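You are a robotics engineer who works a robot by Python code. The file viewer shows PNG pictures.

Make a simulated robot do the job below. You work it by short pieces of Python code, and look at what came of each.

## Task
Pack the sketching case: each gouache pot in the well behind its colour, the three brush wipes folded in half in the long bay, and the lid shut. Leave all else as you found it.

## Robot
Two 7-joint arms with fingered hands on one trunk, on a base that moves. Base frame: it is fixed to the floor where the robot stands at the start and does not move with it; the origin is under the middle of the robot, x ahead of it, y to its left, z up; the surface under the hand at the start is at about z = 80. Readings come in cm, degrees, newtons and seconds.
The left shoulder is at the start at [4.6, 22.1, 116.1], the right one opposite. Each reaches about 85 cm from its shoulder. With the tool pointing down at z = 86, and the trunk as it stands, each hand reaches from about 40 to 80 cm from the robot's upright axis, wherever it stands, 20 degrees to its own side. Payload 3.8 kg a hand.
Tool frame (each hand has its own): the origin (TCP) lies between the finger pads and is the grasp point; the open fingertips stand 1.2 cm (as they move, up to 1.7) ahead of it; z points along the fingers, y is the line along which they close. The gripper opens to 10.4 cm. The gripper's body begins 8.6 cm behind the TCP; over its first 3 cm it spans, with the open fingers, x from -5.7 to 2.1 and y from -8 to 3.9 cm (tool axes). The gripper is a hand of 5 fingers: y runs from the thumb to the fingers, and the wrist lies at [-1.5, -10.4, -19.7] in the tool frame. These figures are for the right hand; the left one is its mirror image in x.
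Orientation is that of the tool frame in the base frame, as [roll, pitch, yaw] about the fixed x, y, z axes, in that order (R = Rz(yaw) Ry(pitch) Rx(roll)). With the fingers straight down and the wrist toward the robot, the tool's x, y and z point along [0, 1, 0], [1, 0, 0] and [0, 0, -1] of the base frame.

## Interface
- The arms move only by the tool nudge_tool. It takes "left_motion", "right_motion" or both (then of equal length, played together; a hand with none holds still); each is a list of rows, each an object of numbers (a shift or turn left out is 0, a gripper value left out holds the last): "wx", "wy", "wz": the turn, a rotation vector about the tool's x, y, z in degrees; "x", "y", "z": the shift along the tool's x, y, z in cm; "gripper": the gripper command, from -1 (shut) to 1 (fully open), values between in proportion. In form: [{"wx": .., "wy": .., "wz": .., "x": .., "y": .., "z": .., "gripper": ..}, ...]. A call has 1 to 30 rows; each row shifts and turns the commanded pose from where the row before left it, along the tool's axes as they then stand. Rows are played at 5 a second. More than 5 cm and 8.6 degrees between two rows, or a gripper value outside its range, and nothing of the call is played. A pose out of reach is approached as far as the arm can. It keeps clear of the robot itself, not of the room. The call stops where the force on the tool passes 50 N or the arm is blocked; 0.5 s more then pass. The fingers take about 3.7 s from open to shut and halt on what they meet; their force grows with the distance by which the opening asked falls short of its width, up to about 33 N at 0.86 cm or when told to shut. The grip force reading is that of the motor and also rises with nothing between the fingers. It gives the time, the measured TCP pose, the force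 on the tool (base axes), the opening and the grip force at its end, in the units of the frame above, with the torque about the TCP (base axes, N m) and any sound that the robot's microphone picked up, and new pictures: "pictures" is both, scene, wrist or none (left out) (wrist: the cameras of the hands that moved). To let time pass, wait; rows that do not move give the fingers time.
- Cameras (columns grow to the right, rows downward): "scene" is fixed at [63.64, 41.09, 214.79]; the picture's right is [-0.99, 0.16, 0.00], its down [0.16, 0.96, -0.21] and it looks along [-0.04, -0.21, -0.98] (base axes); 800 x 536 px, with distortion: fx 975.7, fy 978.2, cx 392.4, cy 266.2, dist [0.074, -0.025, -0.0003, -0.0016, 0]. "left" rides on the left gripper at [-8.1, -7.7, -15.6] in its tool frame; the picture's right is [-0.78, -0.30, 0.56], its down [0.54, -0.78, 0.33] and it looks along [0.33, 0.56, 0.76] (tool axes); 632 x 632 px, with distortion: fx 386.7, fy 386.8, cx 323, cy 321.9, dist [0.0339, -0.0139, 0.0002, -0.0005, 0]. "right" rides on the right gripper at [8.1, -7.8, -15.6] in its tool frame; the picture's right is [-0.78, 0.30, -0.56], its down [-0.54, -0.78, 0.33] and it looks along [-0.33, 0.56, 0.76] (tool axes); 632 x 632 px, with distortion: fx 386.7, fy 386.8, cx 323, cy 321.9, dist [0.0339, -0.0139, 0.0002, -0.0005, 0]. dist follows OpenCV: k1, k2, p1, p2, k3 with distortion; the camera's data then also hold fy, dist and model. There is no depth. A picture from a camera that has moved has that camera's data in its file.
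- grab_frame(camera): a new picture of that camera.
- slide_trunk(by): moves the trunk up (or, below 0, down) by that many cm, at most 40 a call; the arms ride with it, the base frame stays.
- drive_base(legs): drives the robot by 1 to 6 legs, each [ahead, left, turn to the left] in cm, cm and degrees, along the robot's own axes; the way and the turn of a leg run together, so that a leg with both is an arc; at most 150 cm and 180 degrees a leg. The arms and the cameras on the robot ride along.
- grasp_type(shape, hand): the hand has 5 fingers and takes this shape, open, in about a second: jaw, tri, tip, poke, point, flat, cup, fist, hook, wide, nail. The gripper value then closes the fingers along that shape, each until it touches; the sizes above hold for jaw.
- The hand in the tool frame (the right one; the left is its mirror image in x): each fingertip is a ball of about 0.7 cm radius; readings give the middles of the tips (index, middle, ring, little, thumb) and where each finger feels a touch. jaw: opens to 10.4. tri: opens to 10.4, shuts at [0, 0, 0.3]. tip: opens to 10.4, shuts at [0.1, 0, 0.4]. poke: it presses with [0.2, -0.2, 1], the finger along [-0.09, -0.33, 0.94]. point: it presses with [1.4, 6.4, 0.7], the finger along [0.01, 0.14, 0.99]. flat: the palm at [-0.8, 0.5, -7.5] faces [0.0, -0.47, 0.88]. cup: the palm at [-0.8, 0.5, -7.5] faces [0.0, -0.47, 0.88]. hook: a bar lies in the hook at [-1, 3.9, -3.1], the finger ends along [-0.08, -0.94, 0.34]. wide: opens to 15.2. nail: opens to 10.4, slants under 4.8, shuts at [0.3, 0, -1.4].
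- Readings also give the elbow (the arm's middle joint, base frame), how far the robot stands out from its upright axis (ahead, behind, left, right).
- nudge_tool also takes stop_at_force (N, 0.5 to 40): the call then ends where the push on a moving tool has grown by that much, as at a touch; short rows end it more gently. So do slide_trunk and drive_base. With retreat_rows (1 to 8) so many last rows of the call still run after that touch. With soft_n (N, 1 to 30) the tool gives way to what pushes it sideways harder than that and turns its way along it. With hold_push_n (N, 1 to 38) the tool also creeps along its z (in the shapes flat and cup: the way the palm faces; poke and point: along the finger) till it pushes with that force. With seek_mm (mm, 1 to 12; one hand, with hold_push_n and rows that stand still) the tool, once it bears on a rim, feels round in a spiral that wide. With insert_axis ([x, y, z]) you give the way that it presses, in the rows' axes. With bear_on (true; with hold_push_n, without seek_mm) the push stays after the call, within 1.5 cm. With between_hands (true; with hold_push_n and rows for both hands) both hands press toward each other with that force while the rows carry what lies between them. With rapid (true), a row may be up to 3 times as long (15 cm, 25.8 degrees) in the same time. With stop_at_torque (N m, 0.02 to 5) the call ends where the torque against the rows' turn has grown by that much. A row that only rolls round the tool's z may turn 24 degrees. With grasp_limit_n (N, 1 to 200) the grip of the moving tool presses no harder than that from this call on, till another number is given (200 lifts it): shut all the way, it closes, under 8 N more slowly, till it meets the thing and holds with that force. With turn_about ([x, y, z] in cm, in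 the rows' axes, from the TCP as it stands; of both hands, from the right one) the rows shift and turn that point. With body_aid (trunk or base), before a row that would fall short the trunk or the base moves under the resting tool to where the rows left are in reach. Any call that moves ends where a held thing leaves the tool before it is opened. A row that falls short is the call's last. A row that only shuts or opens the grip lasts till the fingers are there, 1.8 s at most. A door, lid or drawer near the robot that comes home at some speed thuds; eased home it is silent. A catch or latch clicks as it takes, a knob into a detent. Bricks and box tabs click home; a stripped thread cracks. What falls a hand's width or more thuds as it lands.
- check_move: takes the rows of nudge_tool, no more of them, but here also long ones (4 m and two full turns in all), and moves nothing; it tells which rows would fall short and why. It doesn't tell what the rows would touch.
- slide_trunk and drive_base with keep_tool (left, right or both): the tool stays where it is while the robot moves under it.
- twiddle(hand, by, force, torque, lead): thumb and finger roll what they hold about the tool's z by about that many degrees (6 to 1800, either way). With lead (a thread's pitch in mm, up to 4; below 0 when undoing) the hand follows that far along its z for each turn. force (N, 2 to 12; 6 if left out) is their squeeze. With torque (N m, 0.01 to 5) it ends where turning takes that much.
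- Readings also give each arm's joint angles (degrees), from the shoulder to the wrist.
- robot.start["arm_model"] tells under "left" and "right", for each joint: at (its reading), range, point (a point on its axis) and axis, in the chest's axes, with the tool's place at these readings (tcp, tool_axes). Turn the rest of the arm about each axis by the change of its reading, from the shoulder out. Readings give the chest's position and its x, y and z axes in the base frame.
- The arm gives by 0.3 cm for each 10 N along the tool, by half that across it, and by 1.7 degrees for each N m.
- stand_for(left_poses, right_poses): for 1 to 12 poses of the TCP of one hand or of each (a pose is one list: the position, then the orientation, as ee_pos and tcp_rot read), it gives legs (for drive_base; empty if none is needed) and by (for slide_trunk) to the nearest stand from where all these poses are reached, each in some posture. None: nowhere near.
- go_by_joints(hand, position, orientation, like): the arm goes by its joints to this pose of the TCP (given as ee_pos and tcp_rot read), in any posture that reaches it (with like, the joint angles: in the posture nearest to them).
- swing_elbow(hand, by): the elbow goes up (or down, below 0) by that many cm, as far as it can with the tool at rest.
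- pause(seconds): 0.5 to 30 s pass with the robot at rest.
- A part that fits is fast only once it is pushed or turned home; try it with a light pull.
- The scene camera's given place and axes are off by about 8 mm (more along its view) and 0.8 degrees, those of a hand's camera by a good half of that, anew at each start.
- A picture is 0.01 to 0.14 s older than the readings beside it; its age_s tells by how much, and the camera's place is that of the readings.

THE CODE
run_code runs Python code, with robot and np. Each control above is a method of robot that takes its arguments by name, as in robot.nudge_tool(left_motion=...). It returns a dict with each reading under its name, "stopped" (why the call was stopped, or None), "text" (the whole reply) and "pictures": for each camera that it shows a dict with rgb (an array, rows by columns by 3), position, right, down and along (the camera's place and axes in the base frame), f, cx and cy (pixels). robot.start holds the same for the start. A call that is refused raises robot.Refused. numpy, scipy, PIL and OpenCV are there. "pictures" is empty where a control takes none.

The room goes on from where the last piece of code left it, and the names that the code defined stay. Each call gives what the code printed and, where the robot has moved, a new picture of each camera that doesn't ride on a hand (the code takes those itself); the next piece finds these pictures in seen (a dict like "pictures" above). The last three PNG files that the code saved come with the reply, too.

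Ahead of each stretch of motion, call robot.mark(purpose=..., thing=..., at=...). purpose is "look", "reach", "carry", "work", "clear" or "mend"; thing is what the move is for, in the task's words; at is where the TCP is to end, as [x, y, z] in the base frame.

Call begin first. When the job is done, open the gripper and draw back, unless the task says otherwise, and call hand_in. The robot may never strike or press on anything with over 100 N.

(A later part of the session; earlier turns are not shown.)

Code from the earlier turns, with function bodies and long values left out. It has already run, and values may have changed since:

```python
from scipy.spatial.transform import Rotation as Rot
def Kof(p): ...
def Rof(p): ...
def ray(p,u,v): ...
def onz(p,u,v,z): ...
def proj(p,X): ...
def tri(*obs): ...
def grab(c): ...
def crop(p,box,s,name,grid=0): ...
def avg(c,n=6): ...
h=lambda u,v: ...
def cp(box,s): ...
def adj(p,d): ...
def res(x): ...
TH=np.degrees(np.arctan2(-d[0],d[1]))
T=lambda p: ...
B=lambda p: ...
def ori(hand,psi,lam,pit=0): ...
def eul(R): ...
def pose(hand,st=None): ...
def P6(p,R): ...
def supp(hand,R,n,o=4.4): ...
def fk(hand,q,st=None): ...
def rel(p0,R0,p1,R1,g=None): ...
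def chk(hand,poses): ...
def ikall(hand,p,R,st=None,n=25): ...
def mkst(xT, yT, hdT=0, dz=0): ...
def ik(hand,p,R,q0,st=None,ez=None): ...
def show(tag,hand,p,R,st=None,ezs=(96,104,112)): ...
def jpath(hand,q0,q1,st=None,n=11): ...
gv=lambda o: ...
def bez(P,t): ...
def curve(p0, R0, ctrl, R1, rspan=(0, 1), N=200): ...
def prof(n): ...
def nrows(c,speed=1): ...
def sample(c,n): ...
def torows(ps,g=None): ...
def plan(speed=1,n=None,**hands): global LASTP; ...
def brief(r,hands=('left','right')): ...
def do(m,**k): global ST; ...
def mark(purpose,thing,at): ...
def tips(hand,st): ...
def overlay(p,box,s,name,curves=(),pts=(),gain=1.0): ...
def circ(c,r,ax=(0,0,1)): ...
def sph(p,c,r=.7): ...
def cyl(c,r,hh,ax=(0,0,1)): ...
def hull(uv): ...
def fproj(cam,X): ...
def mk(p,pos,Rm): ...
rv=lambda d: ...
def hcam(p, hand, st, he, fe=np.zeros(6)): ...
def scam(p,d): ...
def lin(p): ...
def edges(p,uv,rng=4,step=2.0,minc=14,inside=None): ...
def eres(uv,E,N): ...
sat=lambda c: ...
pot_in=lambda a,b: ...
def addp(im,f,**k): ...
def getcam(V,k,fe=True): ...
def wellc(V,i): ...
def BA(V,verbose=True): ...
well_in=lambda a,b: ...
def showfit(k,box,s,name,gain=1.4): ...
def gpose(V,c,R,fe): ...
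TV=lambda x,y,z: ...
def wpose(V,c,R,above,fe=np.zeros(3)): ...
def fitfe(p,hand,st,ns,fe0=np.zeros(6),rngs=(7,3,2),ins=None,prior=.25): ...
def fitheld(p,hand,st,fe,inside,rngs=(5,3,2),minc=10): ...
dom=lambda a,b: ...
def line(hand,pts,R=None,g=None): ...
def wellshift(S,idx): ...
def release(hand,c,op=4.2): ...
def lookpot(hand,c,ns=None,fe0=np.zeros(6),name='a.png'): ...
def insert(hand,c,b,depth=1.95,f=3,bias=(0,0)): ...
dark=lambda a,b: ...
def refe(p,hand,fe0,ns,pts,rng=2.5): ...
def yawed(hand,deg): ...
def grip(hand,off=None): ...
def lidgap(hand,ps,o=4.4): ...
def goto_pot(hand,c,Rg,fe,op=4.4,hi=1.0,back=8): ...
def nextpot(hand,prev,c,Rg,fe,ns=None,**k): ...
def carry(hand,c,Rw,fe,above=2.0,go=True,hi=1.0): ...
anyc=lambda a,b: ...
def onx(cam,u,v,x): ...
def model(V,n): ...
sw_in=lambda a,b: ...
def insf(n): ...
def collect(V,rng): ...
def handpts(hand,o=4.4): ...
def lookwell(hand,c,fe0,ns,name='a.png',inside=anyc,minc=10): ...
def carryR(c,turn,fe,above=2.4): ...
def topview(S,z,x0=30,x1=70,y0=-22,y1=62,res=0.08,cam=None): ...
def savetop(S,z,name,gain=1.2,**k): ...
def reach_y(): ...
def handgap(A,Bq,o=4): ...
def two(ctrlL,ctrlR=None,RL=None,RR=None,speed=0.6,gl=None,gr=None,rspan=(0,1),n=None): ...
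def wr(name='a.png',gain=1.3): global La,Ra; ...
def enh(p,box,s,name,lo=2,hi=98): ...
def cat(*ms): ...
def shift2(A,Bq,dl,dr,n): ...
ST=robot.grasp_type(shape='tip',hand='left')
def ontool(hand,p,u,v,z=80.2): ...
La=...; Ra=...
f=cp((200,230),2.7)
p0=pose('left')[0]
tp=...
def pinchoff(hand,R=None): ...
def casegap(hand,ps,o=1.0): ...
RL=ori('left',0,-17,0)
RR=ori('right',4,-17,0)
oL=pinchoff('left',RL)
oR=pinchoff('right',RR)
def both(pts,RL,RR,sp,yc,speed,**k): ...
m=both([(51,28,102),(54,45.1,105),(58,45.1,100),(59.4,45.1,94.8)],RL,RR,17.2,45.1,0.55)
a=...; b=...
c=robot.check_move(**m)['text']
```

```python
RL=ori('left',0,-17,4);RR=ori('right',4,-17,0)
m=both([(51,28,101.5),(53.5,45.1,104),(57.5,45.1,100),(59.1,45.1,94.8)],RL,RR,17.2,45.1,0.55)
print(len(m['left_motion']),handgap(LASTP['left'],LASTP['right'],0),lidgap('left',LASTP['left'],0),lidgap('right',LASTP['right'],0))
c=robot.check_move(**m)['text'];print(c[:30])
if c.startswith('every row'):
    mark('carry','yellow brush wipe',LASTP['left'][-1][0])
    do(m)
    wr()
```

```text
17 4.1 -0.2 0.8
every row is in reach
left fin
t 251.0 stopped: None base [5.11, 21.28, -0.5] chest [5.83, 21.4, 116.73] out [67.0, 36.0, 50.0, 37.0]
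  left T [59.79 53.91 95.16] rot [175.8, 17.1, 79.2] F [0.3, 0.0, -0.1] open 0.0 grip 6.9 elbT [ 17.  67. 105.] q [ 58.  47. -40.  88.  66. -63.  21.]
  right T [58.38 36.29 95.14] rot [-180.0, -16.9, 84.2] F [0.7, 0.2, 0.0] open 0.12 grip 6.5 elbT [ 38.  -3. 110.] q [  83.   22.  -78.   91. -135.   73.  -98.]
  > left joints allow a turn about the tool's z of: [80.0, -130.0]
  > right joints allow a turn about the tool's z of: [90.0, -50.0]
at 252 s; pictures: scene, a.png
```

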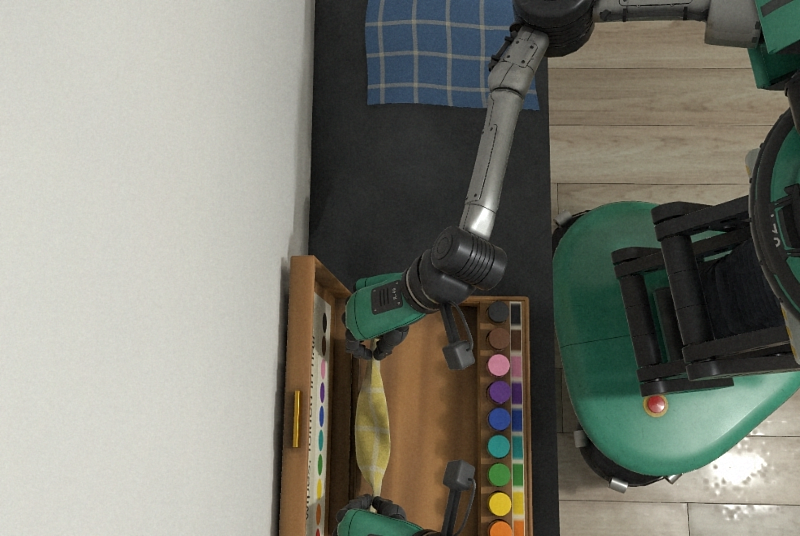

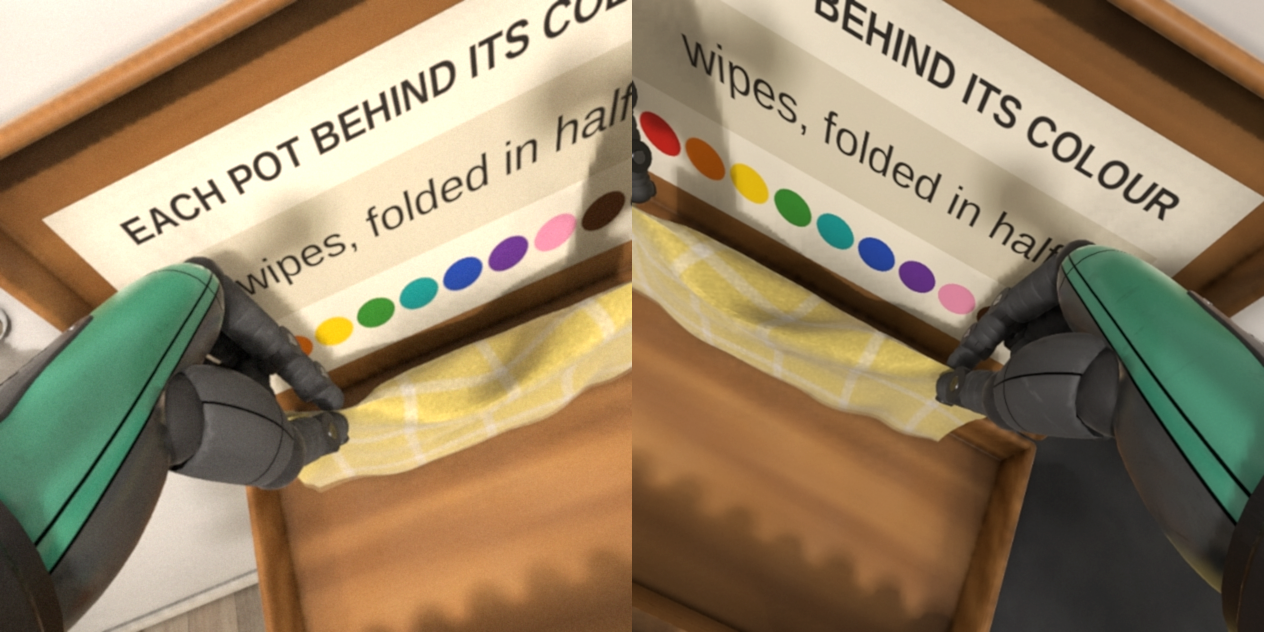

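```python
for hd,p,uv in [('left',La,(318,490)),('left',La,(480,438)),('right',Ra,(306,440)),('right',Ra,(150,378))]:
    print(hd,[(ontool(hd,p,*uv,z)+T(pose(hd)[0])).round(1) for z in (81,82.5,84)])
RL=ori('left',0,-15,-15);RR=ori('right',4,-15,-15)
m=both([(57.3,45.1,92.3),(50.8,45.1,88.5),(48.9,45.1,82.5)],RL,RR,17.4,45.1,0.3)
print(len(m['left_motion']),handgap(LASTP['left'],LASTP['right'],2),casegap('left',LASTP['left'],2),casegap('right',LASTP['right'],2))
for a,b in zip(LASTP['left'],LASTP['right']): print(T(a[0]).round(1),T(b[0]).round(1))
c=robot.check_move(**m)['text'];print(c[:600])
```

```text
left [array([60.2, 59.2, 80.9]), array([59.8, 58.8, 82.4]), array([59.3, 58.3, 83.9])]
left [array([59.2, 46.1, 80.9]), array([58.8, 46.3, 82.4]), array([58.4, 46.5, 83.9])]
right [array([60.3, 33.6, 81.1]), array([59.8, 33.9, 82.6]), array([59.3, 34.1, 84.1])]
right [array([59.1, 46.7, 81.1]), array([58.7, 46.4, 82.6]), array([58.2, 46. , 84.1])]
14 3.7 0.5 -0.4
[59.8 53.9 95.2] [58.4 36.3 95.1]
[59.5 53.9 94.8] [58.1 36.3 94.8]
[58.9 53.9 94.1] [57.5 36.2 94.1]
[58.  53.9 93.1] [56.5 36.2 93.2]
[57.  53.9 92.2] [55.5 36.1 92.3]
[56.  54.  91.3] [54.5 36.1 91.5]
[55.  54.  90.3] [53.5 36.1 90.6]
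[54.1 54.  89.4] [52.6 36.1 89.6]
[53.1 54.  88.4] [51.7 36.1 88.7]
[52.3 54.  87.4] [50.8 36.1 87.7]
[51.5 54.  86.3] [50.1 36.1 86.6]
[50.8 54.  85.1] [49.4 36.1 85.5]
[50.1 54.  83.9] [48.8 36.1 84.3]
[49.8 54.  83.1] [48.4 36.1 83.4]
[49.6 54.  82.6] [48.3 36.1 83. ]
every row is in reach
left fingertips at the last pose, as now bent (base frame): [[57.8, 44.6, 82.5], [59.5, 47.0, 88.0], [59.6, 48.8, 88.2], [59.8, 50.1, 88.4], [56.6, 45.2, 82.6]]
right fingertips at the last pose, as now bent (base frame): [[54.8, 27.5, 82.3], [54.6, 25.0, 88.4], [54.3, 23.2, 88.7], [54.0, 22.0, 88.8], [53.5, 27.7, 82.8]]
at 252 s; pictures: scene
```

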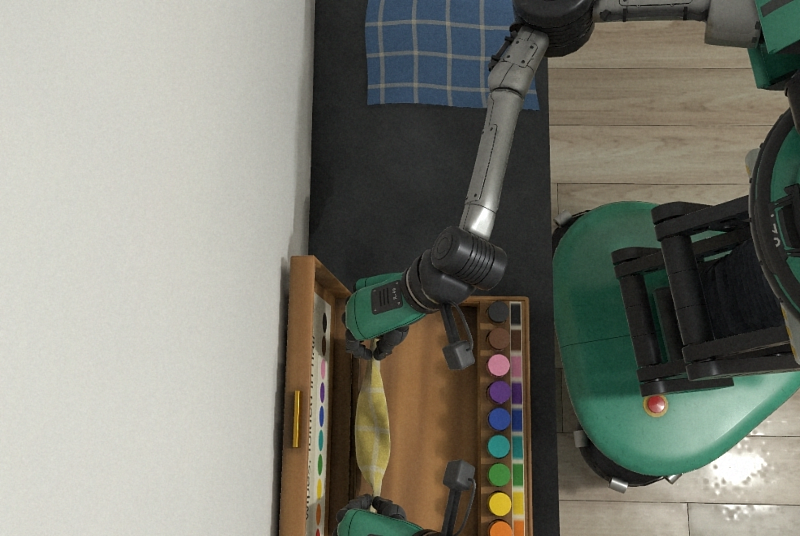

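```python
RL=ori('left',0,-15,-16);RR=ori('right',4,-15,-18)
m=both([(57.6,44.9,92.0),(51.0,44.8,88.5),(49.3,44.8,82.4)],RL,RR,17.4,44.8,0.3)
print(len(m['left_motion']),handgap(LASTP['left'],LASTP['right'],2),casegap('left',LASTP['left'],2),casegap('right',LASTP['right'],2),lidgap('left',LASTP['left'][1:],0),lidgap('right',LASTP['right'][1:],0))
c=robot.check_move(**m)['text'];print(c[:30])
if c.startswith('every row'):
    mark('carry','yellow brush wipe',LASTP['left'][-1][0])
    do(m,stop_at_force=8)
    wr()
```

```text
14 3.5 1.0 0.0 -0.1 1.0
every row is in reach
left fin
t 258.6 stopped: None base [5.11, 21.28, -0.5] chest [5.83, 21.4, 116.77] out [60.0, 36.0, 52.0, 37.0]
  left T [49.99 53.75 82.47] rot [-163.6, 14.2, 84.4] F [0.2, 0.0, 0.4] open 0.0 grip 7.2 elbT [ 13.  68. 103.] q [ 49.  52. -46.  92.  67. -69.  25.]
  right T [48.71 35.77 82.97] rot [-161.6, -14.2, 80.0] F [1.2, 0.1, 0.1] open 0.15 grip 6.5 elbT [ 37.  -3. 105.] q [  73.   22.  -82.   94. -129.   73.  -95.]
  > left joints allow a turn about the tool's z of: [90.0, -130.0]
  > right joints allow a turn about the tool's z of: [100.0, -50.0]
at 259 s; pictures: scene, a.png
```

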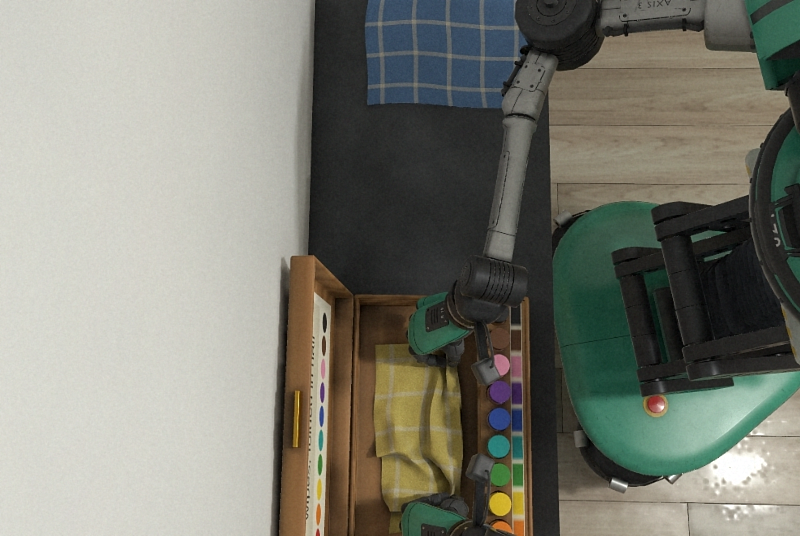

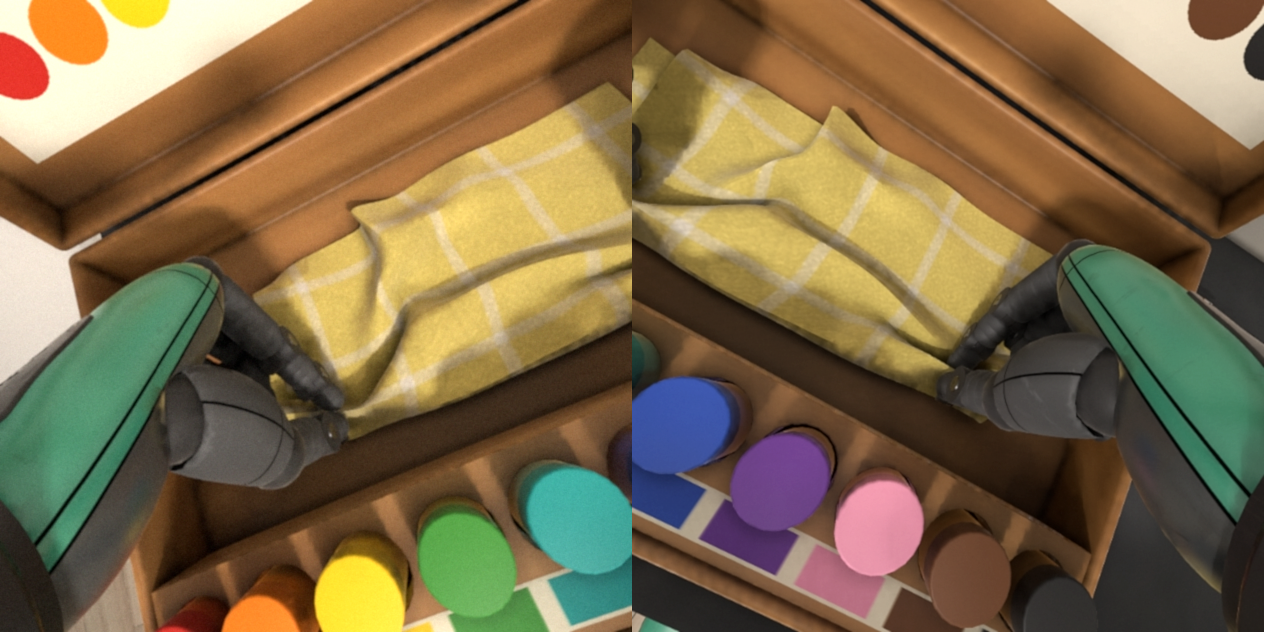

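```python
qLn=np.array([52,24,-70,104,30,-61,64.]);qRf=np.array([65,70,-81,130,-135,55,-99.]);qRn=qLn.copy()
def fam(tag,hand,p,R,st,q0,ezs=(96,102,108,114)):
    for ez in ezs:
        q,e=ik(hand,p,R,q0,st,ez)
        print('  ',tag,q.round(0),'err %.2f'%e,'elbT',T(fk(hand,q,st)[2][3]).round(0))
for stand in [(1.5,5,-20),(0,0,-15),(1.5,-5,-15),(0,-5,-25)]:
    st=mkst(*stand);print(stand)
    fam('Rblue flip','right',TV(48.5,-24,81.3),ori('right',0,-16),st,qRf,(102,112))
    fam('Rblue norm','right',TV(48.5,-24,81.3),ori('right',0,-16),st,qRn,(97,104))
    fam('Lblue','left',TV(48.5,-5.4,81.3),ori('left',0,-19),st,qLn,(97,106))
    fam('Lred','left',TV(48.0,-31.7,81.3),ori('left',0,-19),st,qLn,(100,108))
```

```text
(1.5, 5, -20)
   Rblue flip [  52.   48.  -60.   99. -122.   49. -150.] err 0.00 elbT [  7. -42. 102.]
   Rblue flip [  88.   51. -105.   99. -113.   30. -135.] err 0.00 elbT [ 10. -44. 112.]
   Rblue norm [ 39.  40. -41.  99.  52. -59.  22.] err 0.00 elbT [  6. -38.  97.]
   Rblue norm [ 59.  50. -68.  99.  60. -45.  33.] err 0.00 elbT [  8. -42. 104.]
   Lblue [ 42.  40. -62. 119.  13. -78.  93.] err 0.00 elbT [33. 35. 97.]
   Lblue [ 71.  45. -93. 119.  22. -72. 113.] err 0.00 elbT [ 39.  35. 106.]
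   Lred [ 60. -11. -71.  62.   9. -74.  96.] err 0.00 elbT [ 33.   9. 100.]
   Lred [  82.   -9. -101.   62.   38.  -66.  114.] err 0.00 elbT [ 37.   8. 108.]
(0, 0, -15)
   Rblue flip [  52.   49.  -61.  103. -129.   50. -139.] err 0.00 elbT [  9. -46. 102.]
   Rblue flip [  88.   52. -105.  103. -124.   33. -120.] err 0.00 elbT [ 13. -48. 112.]
   Rblue norm [ 37.  41. -42. 103.  46. -59.  32.] err 0.00 elbT [  8. -43.  97.]
   Rblue norm [ 58.  51. -69. 103.  52. -47.  45.] err 0.00 elbT [ 10. -47. 104.]
   Lblue [ 39.  42. -57. 119.  16. -73.  86.] err 0.00 elbT [28. 34. 97.]
   Lblue [ 69.  48. -90. 119.  23. -66. 106.] err 0.00 elbT [ 34.  34. 106.]
   Lred [ 62.  -6. -75.  69.  14. -73.  95.] err 0.00 elbT [ 32.   9. 100.]
   Lred [  82.   -5. -101.   69.   37.  -65.  113.] err 0.00 elbT [ 36.   8. 108.]
(1.5, -5, -15)
   Rblue flip [  54.   47.  -68.  109. -137.   52. -127.] err 0.00 elbT [ 12. -51. 102.]
   Rblue flip [  89.   48. -108.  109. -134.   37. -106.] err 0.00 elbT [ 16. -52. 112.]
   Rblue norm [ 39.  40. -49. 109.  39. -60.  42.] err 0.00 elbT [ 10. -48.  97.]
   Rblue norm [ 61.  48. -75. 109.  44. -49.  57.] err 0.00 elbT [ 13. -51. 104.]
   Lblue [ 26.  49. -46. 126.  16. -71.  81.] err 0.00 elbT [26. 33. 97.]
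   Lblue [ 62.  59. -84. 126.  21. -64. 103.] err 0.00 elbT [ 32.  34. 106.]
   Lred [ 63.   6. -80.  85.  17. -77. 101.] err 0.00 elbT [ 36.   9. 100.]
   Lred [  82.    5. -102.   85.   33.  -70.  117.] err 0.00 elbT [ 39.   8. 108.]
(0, -5, -25)
   Rblue flip [  63.   31.  -75.   96. -132.   51. -134.] err 0.00 elbT [ 10. -48. 102.]
   Rblue flip [  90.   31. -108.   96. -124.   34. -115.] err 0.00 elbT [ 14. -49. 112.]
   Rblue norm [ 50.  26. -58.  96.  42. -59.  36.] err 0.00 elbT [  8. -45.  97.]
   Rblue norm [ 69.  32. -82.  96.  50. -47.  50.] err 0.00 elbT [ 11. -49. 104.]
   Lblue [  5.  52. -24. 131.  15. -70.  80.] err 0.00 elbT [25. 33. 97.]
   Lblue [ 37.  70. -60. 131.  19. -64. 102.] err 0.00 elbT [ 32.  34. 106.]
   Lred [ 62.  18. -77.  93.  17. -80. 105.] err 0.00 elbT [ 38.   9. 100.]
   Lred [  82.   19. -100.   93.   32.  -72.  121.] err 0.00 elbT [ 41.   8. 108.]
at 259 s; pictures: none, as the robot has not moved
```

```python
def curstand():
    bx,by,hd=ST['robot x, y, heading'];p=T([bx,by,0]);return np.array([p[0],p[1],hd-TH])
def carrypose(p,R,s_from,s_to):
    # pose (base frame) that rides from stand s_from to stand s_to
    Rz=Rot.from_euler('z',s_to[2]-s_from[2],degrees=True).as_matrix()
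    return TV(s_to[0],s_to[1],0)+Rz@(p-TV(s_from[0],s_from[1],0)),Rz@R
def driveto(s,**k):
    global ST
    bx,by,hd=ST['robot x, y, heading']
    d=Rot.from_euler('z',-hd,degrees=True).as_matrix()@(TV(s[0],s[1],0)-[bx,by,0])
    ST=robot.drive_base(legs=[[float(d[0]),float(d[1]),float(s[2]+TH-hd)]],**k);brief(ST);print('stand',curstand().round(2))
sB=curstand();sC=np.array([1.5,4,-20.]);print(sB)
pL,RL=carrypose(TV(48.2,-5.6,92),ori('left',0,-18),sC,sB);pR,RR=carrypose(TV(48.2,-24,92),ori('right',0,-17),sC,sB)
print(T(pL),T(pR))
pl=pose('left')[0];pr=pose('right')[0]
m=plan(speed=0.8,left=dict(ctrl=[pl+TV(0.5,0,9),pl+TV(0.5,0,13),pL+[0,0,2],pL],R=RL,rspan=(0.2,1)),right=dict(ctrl=[pr+TV(0.5,0,9),pr+TV(0.5,0,13),pR+[0,0,2],pR],R=RR,rspan=(0.2,1)))
n=len(m['left_motion'])
for k in m:
    for i,r in enumerate(m[k]):
        if i>=3: r['gripper']=gv(4.2)
print(n,handgap(LASTP['left'],LASTP['right'],3),casegap('left',LASTP['left'],2),casegap('right',LASTP['right'],2),lidgap('left',LASTP['left'],4),lidgap('right',LASTP['right'],4))
for a,b in zip(LASTP['left'],LASTP['right']): print(T(a[0]).round(1),T(b[0]).round(1))
c=robot.check_move(**m)['text'];print(c[:300])
```

```text
[ 1.48 21.84  9.13]
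[46.94 36.19 92.  ] [55.9  20.11 92.  ]
9 3.5 0.9 0.1 5.9 4.5
[50.  53.8 82.5] [48.7 35.8 83. ]
[50.1 53.8 83.8] [48.8 35.8 84.2]
[50.2 53.6 86.3] [48.9 35.7 86.7]
[50.1 52.7 89.8] [49.4 34.9 90.1]
[49.7 50.2 92.3] [50.4 32.7 92.6]
[49.1 46.7 93.4] [51.8 29.6 93.7]
[48.3 43.2 93.6] [53.2 26.4 93.8]
[47.6 39.6 93.4] [54.6 23.1 93.5]
[47.1 37.1 92.8] [55.5 20.9 92.8]
[46.9 36.2 92. ] [55.9 20.1 92. ]
every row is in reach
left fingertips at the last pose, as now bent (base frame): [[52.6, 27.4, 91.9], [51.3, 30.1, 97.5], [50.4, 31.7, 97.5], [49.9, 32.9, 97.6], [51.1, 27.3, 91.7]]
right fingertips at the last pose, as now bent (base frame): [[59.7, 11.1, 91.6], [59.1, 8.0, 97.3], [59.5, 6.2, 97.5
at 259 s; pictures: scene
```

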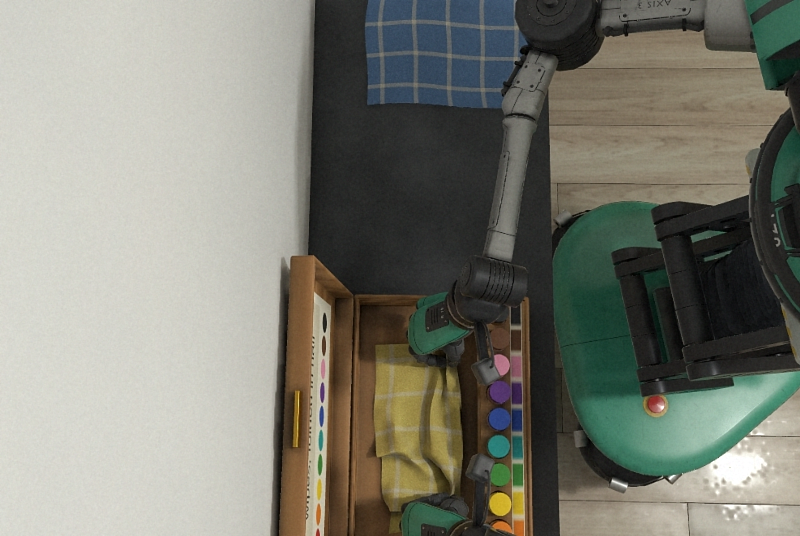

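```python
mOut=m
mark('clear','yellow brush wipe',pL)
do({'left_motion':[{'gripper':gv(2.0)}],'right_motion':[{'gripper':gv(1.8)}]})
wr()
```

```text
t 259.9 stopped: None base [5.11, 21.28, -0.5] chest [5.82, 21.39, 116.77] out [60.0, 36.0, 52.0, 37.0]
  left T [49.99 53.72 82.51] rot [-163.6, 14.2, 84.4] F [0.2, 0.1, 0.3] open 1.95 grip 0.0 elbT [ 13.  68. 103.] q [ 49.  52. -46.  92.  67. -69.  25.]
  right T [48.73 35.77 82.93] rot [-161.7, -14.2, 80.2] F [1.0, -0.1, -0.1] open 1.9 grip 0.1 elbT [ 37.  -3. 105.] q [  73.   22.  -82.   94. -129.   73.  -95.]
  > left_mean force: [0.19, 0.11, 0.22]
  > right_mean force: [1.27, -0.18, -0.13]
  > left joints allow a turn about the tool's z of: [90.0, -130.0]
  > right joints allow a turn about the tool's z of: [100.0, -50.0]
at 260 s; pictures: scene, a.png
```

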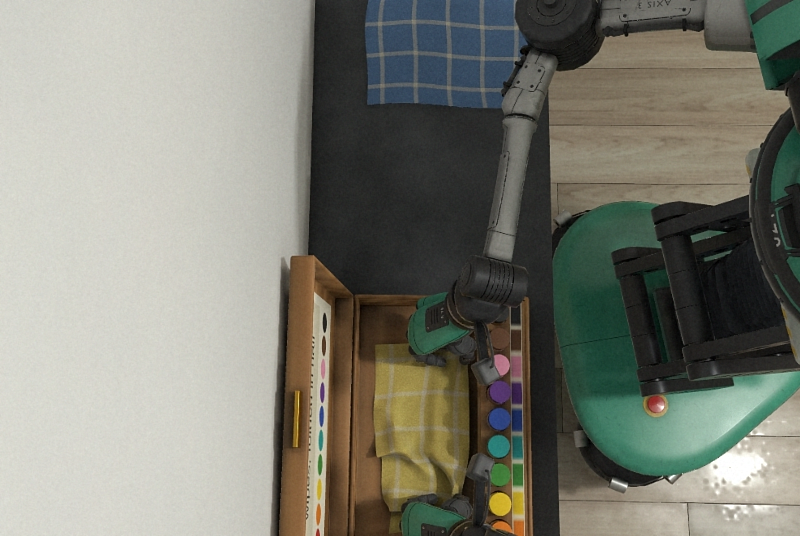

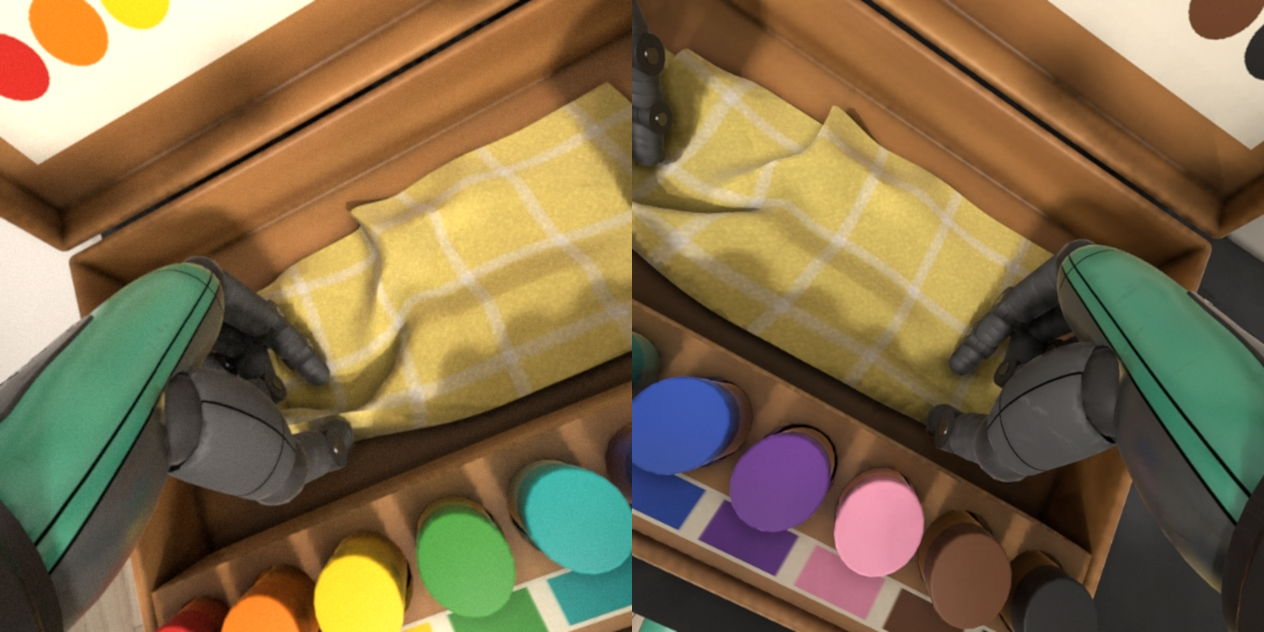

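```python
do({k:v[:3] for k,v in mOut.items()})
wr()
```

```text
t 261.5 stopped: None base [5.11, 21.28, -0.5] chest [5.8, 21.38, 116.78] out [59.0, 36.0, 52.0, 38.0]
  left T [50.15 52.67 89.92] rot [-165.2, 14.3, 87.1] F [0.2, 0.2, 0.0] open 1.95 grip 0.0 elbT [ 14.  69. 105.] q [ 53.  54. -43. 100.  68. -76.  33.]
  right T [49.36 34.92 90.04] rot [-163.4, -15.2, 83.0] F [1.3, 0.0, -0.3] open 1.9 grip 0.1 elbT [ 37.  -4. 108.] q [  79.   25.  -78.   99. -123.   78.  -98.]
  > left joints allow a turn about the tool's z of: [110.0, -140.0]
  > right joints allow a turn about the tool's z of: [110.0, -50.0]
at 262 s; pictures: scene, a.png
```

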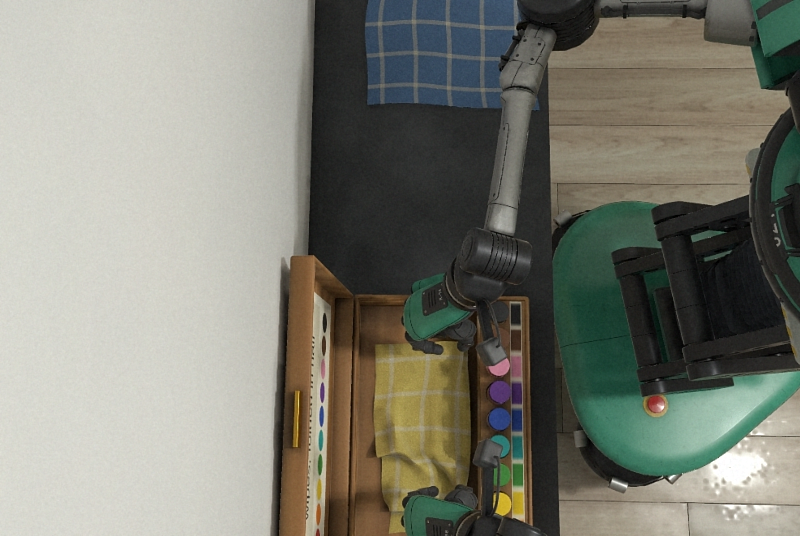

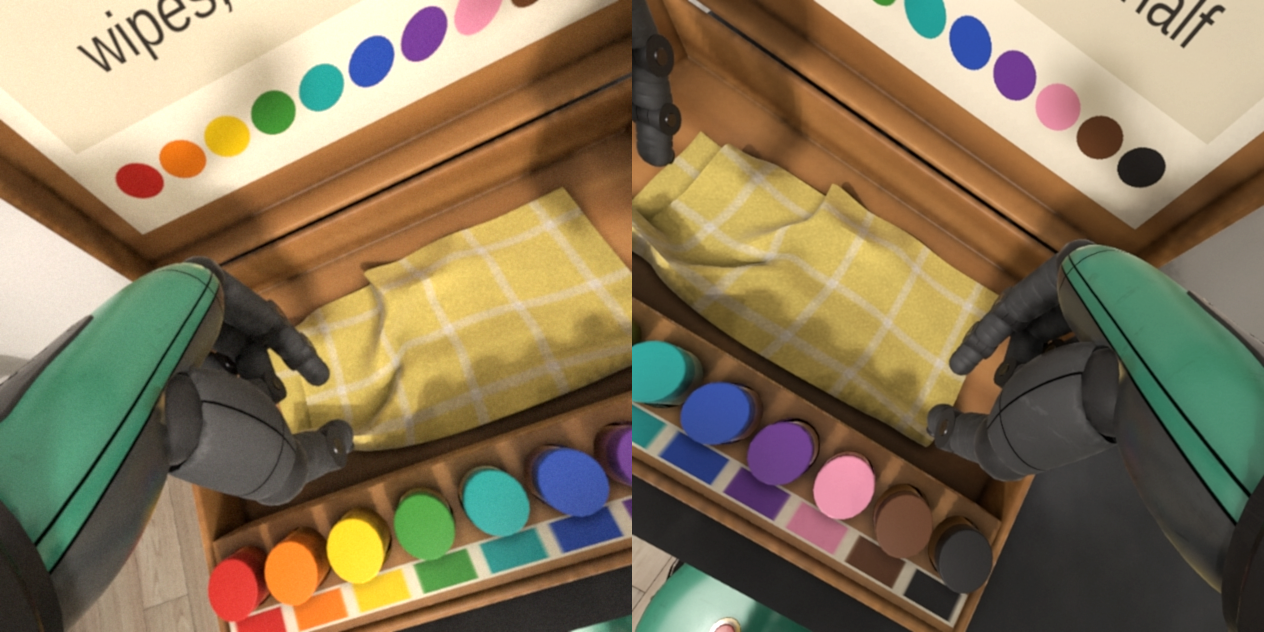

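```python
overlay(Ra,(0,100,400,460),3,'b.png',gain=1.3)
overlay(La,(250,170,632,470),3,'d.png',gain=1.3)
S=avg('scene',4)
savetop(S,81.3,'c.png',x0=36,x1=66,y0=25,y1=65,res=0.04,gain=1.3)
for q in [(70,131),(92,146),(201,186),(364,294),(296,443),(5,195)]:
    print(q,(ontool('right',Ra,*q,81.3)+T(pose('right')[0])).round(1))
```

```text
(70, 131) [57.1 57.9 81.4]
(92, 146) [57.  56.1 81.4]
(201, 186) [59.  48.7 81.4]
(364, 294) [58.9 34.1 81.4]
(296, 443) [46.8 33.1 81.4]
(5, 195) [50.8 57.7 81.4]
at 262 s; pictures: b.png, d.png, c.png
```

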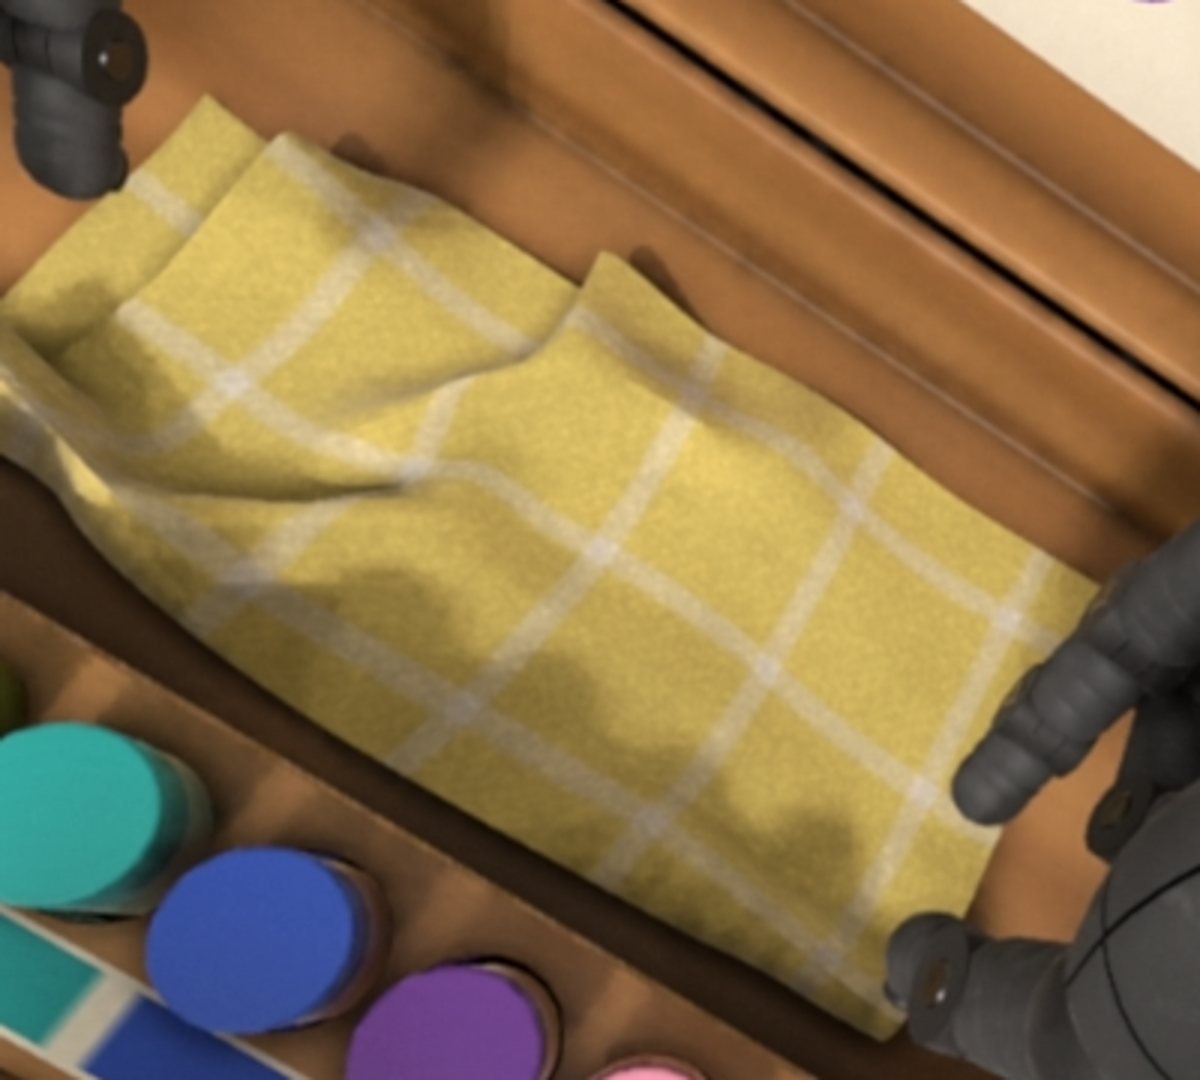

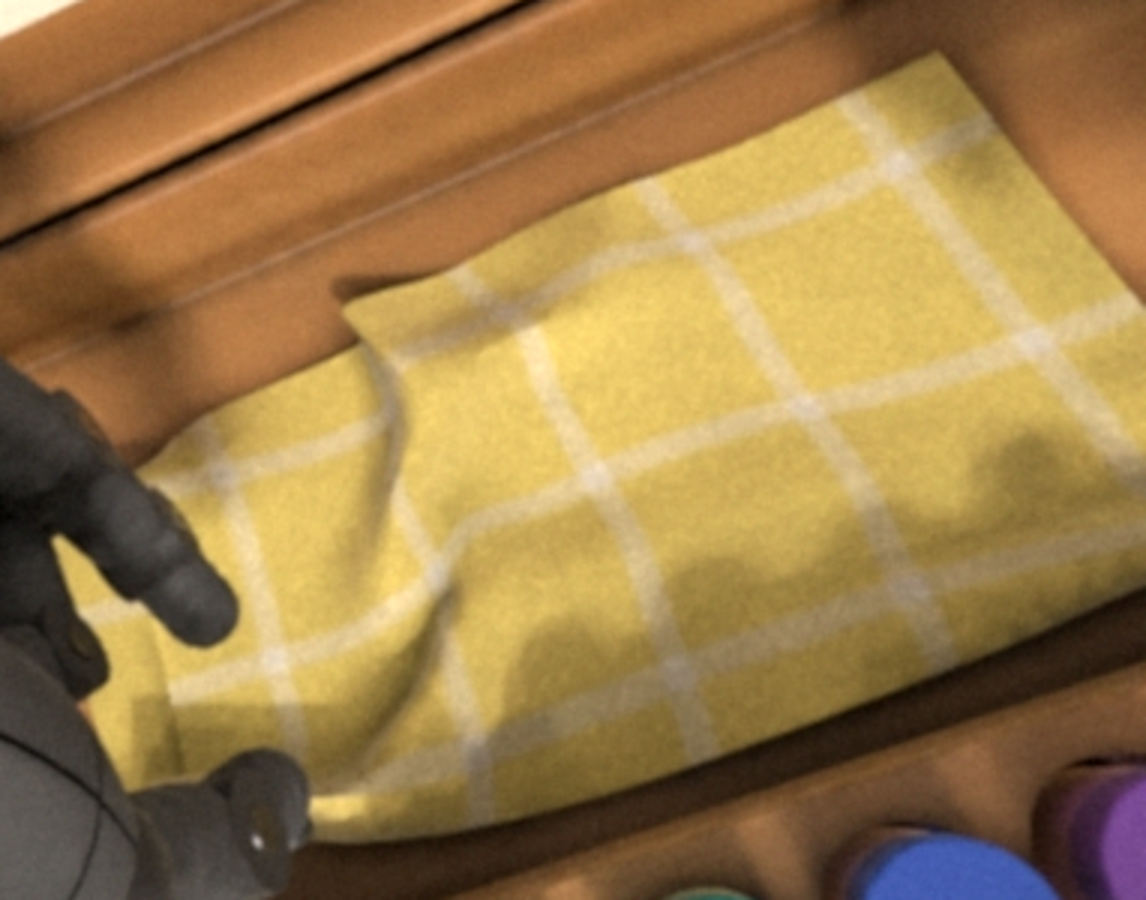

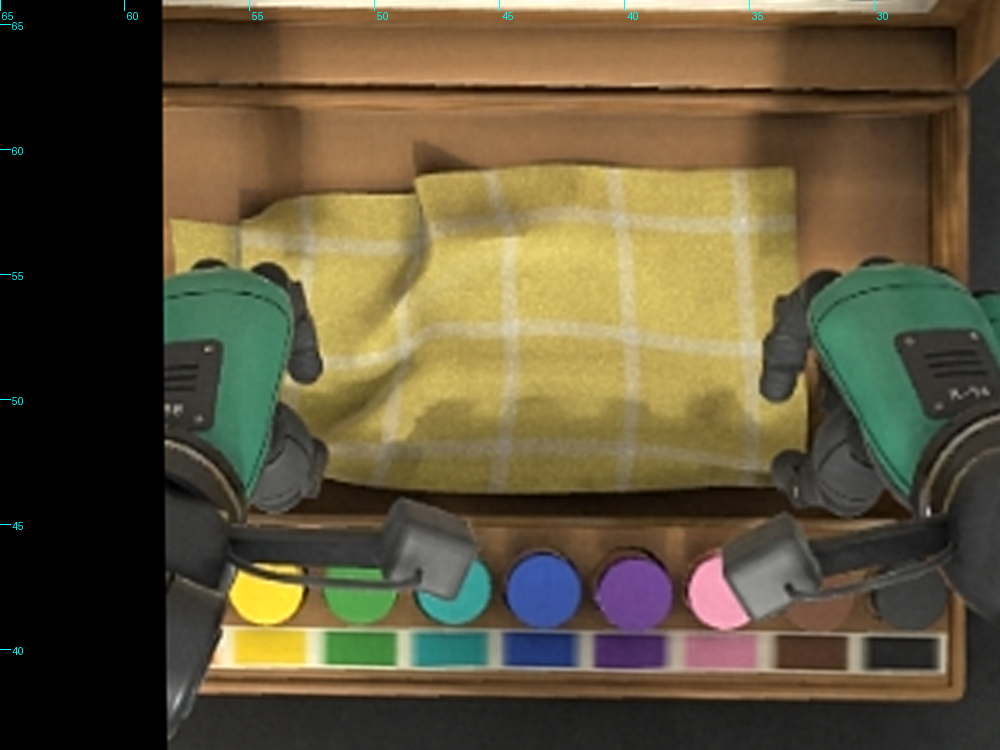

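```python
Rz_=avg('right',10);Lz_=avg('left',10);S=avg('scene',12)
overlay(Rz_,(0,110,220,290),5,'b.png',gain=1.3)
overlay(Lz_,(250,250,430,450),5,'d.png',gain=1.3)
overlay(S,(355,430,475,536),8,'c.png',gain=1.5)
```

```text
at 262 s; pictures: b.png, d.png, c.png
```

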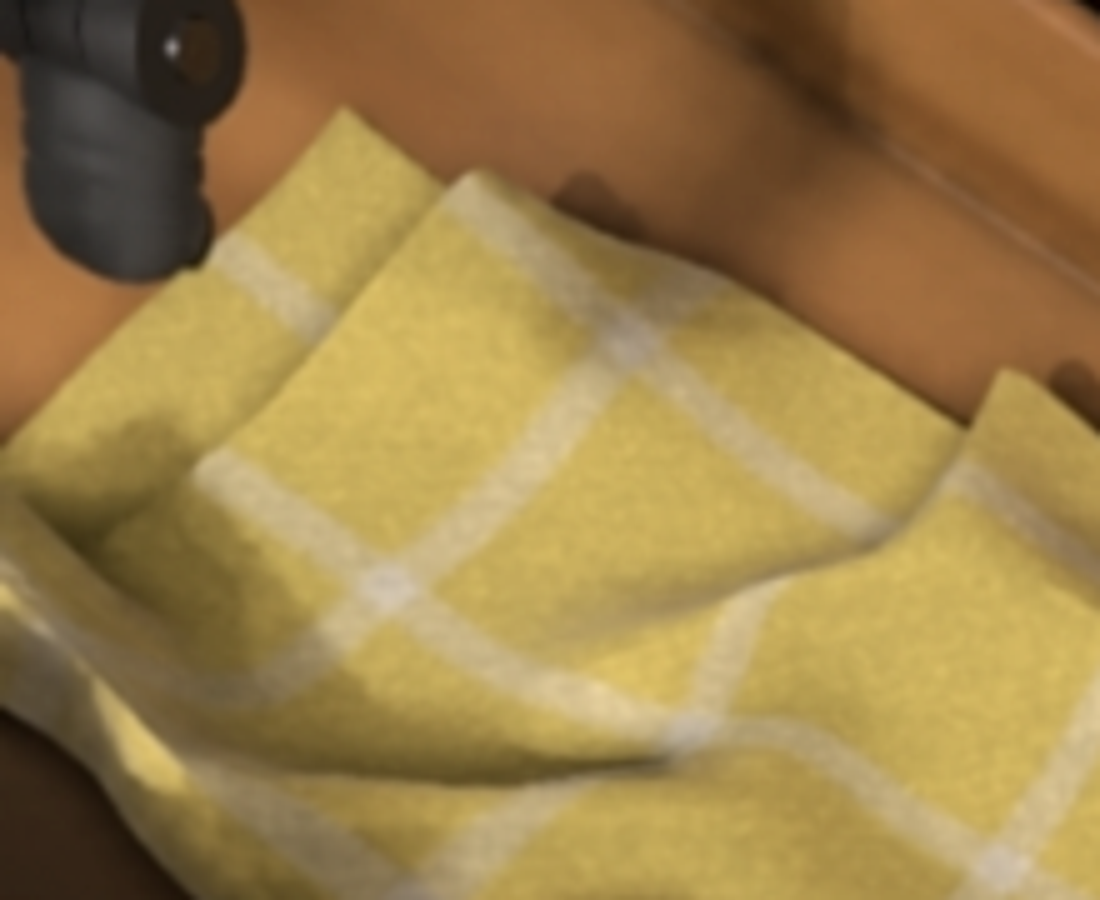

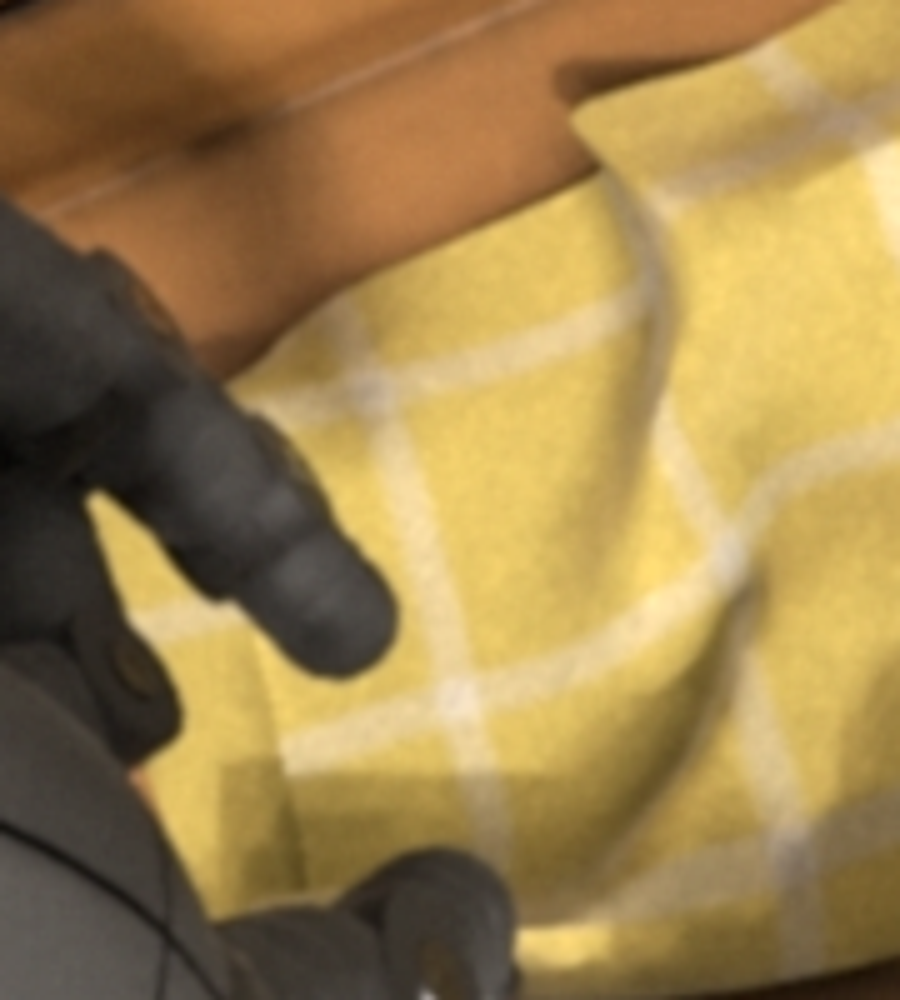

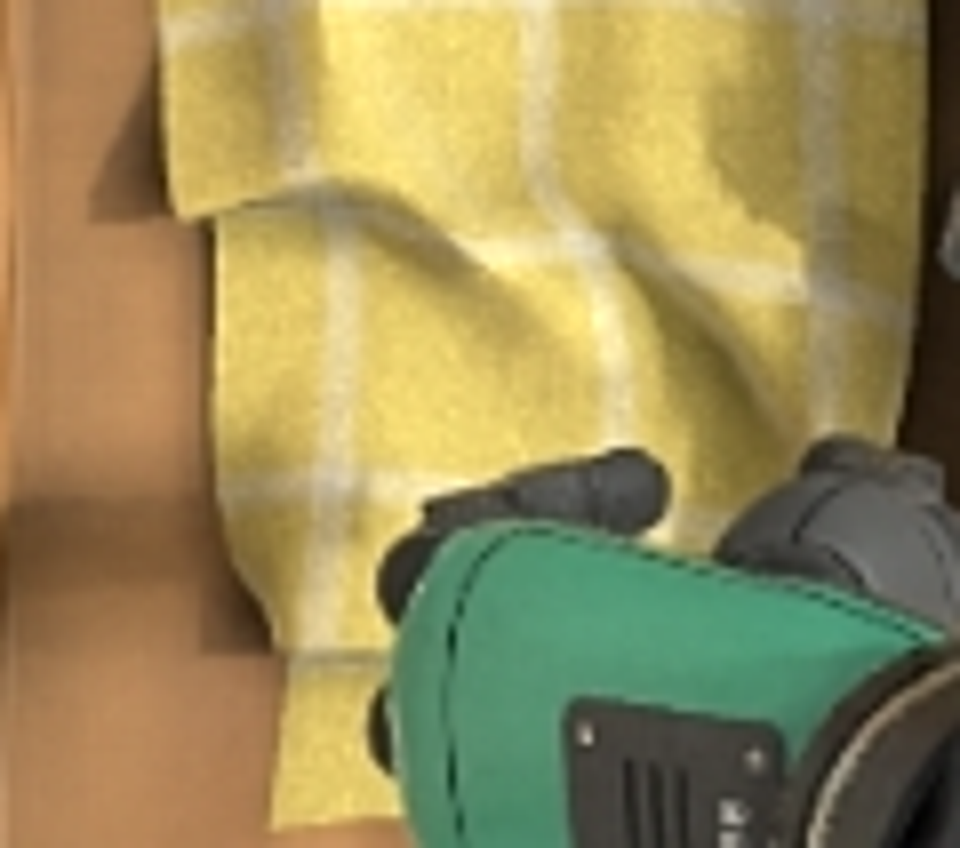

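```python
m=plan(speed=0.8,left=dict(ctrl=[TV(49.5,50,94),pL+[0,0,1.5],pL],R=RL,g=gv(4.2)),right=dict(ctrl=[TV(50.5,32.5,94),pR+[0,0,1.5],pR],R=RR,g=gv(4.2)))
print(len(m['left_motion']),handgap(LASTP['left'],LASTP['right'],4),casegap('left',LASTP['left'],4),casegap('right',LASTP['right'],4))
mark('reach','blue brush wipe',TV(48.2,-5.6,92))
do(m)
driveto(sC)
wr()
```

```text
7 3.6 4.8 4.9
t 263.5 stopped: None base [5.11, 21.29, -0.5] chest [5.83, 21.37, 116.69] out [59.0, 36.0, 46.0, 52.0]
  left T [46.99 36.08 91.97] rot [-179.9, 18.0, 109.7] F [0.2, 0.1, 0.0] open 4.08 grip 0.0 elbT [ 17.  64. 100.] q [ 52.  40. -56. 127.  25. -93.  90.]
  right T [56.02 20.06 92.  ] rot [-179.9, -16.9, 109.6] F [0.5, 0.3, -0.1] open 4.12 grip 0.1 elbT [ 31. -18. 110.] q [  74.   55.  -72.  107. -110.   53. -142.]
  > left joints allow a turn about the tool's z of: [250.0, -80.0]
  > right joints allow a turn about the tool's z of: [330.0, -10.0]
t 265.5 stopped: None base [-2.1, 5.27, -30.0] chest [-1.41, 5.16, 116.68] out [59.0, 34.0, 46.0, 51.0]
  left T [43.63 -5.32 91.99] rot [-179.9, 18.1, 79.7] F [0.2, -0.1, 0.3] open 4.08 grip 0.1 elbT [ 32.  33. 100.] q [ 52.  40. -56. 127.  26. -93.  90.]
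  right T [ 43.41 -23.69  92.08] rot [-179.8, -16.9, 79.5] F [0.7, 0.1, -0.2] open 4.12 grip 0.0 elbT [  3. -44. 110.] q [  74.   54.  -72.  107. -110.   53. -142.]
stand [ -2.95   4.84 -20.37]
at 266 s; pictures: scene, a.png
```

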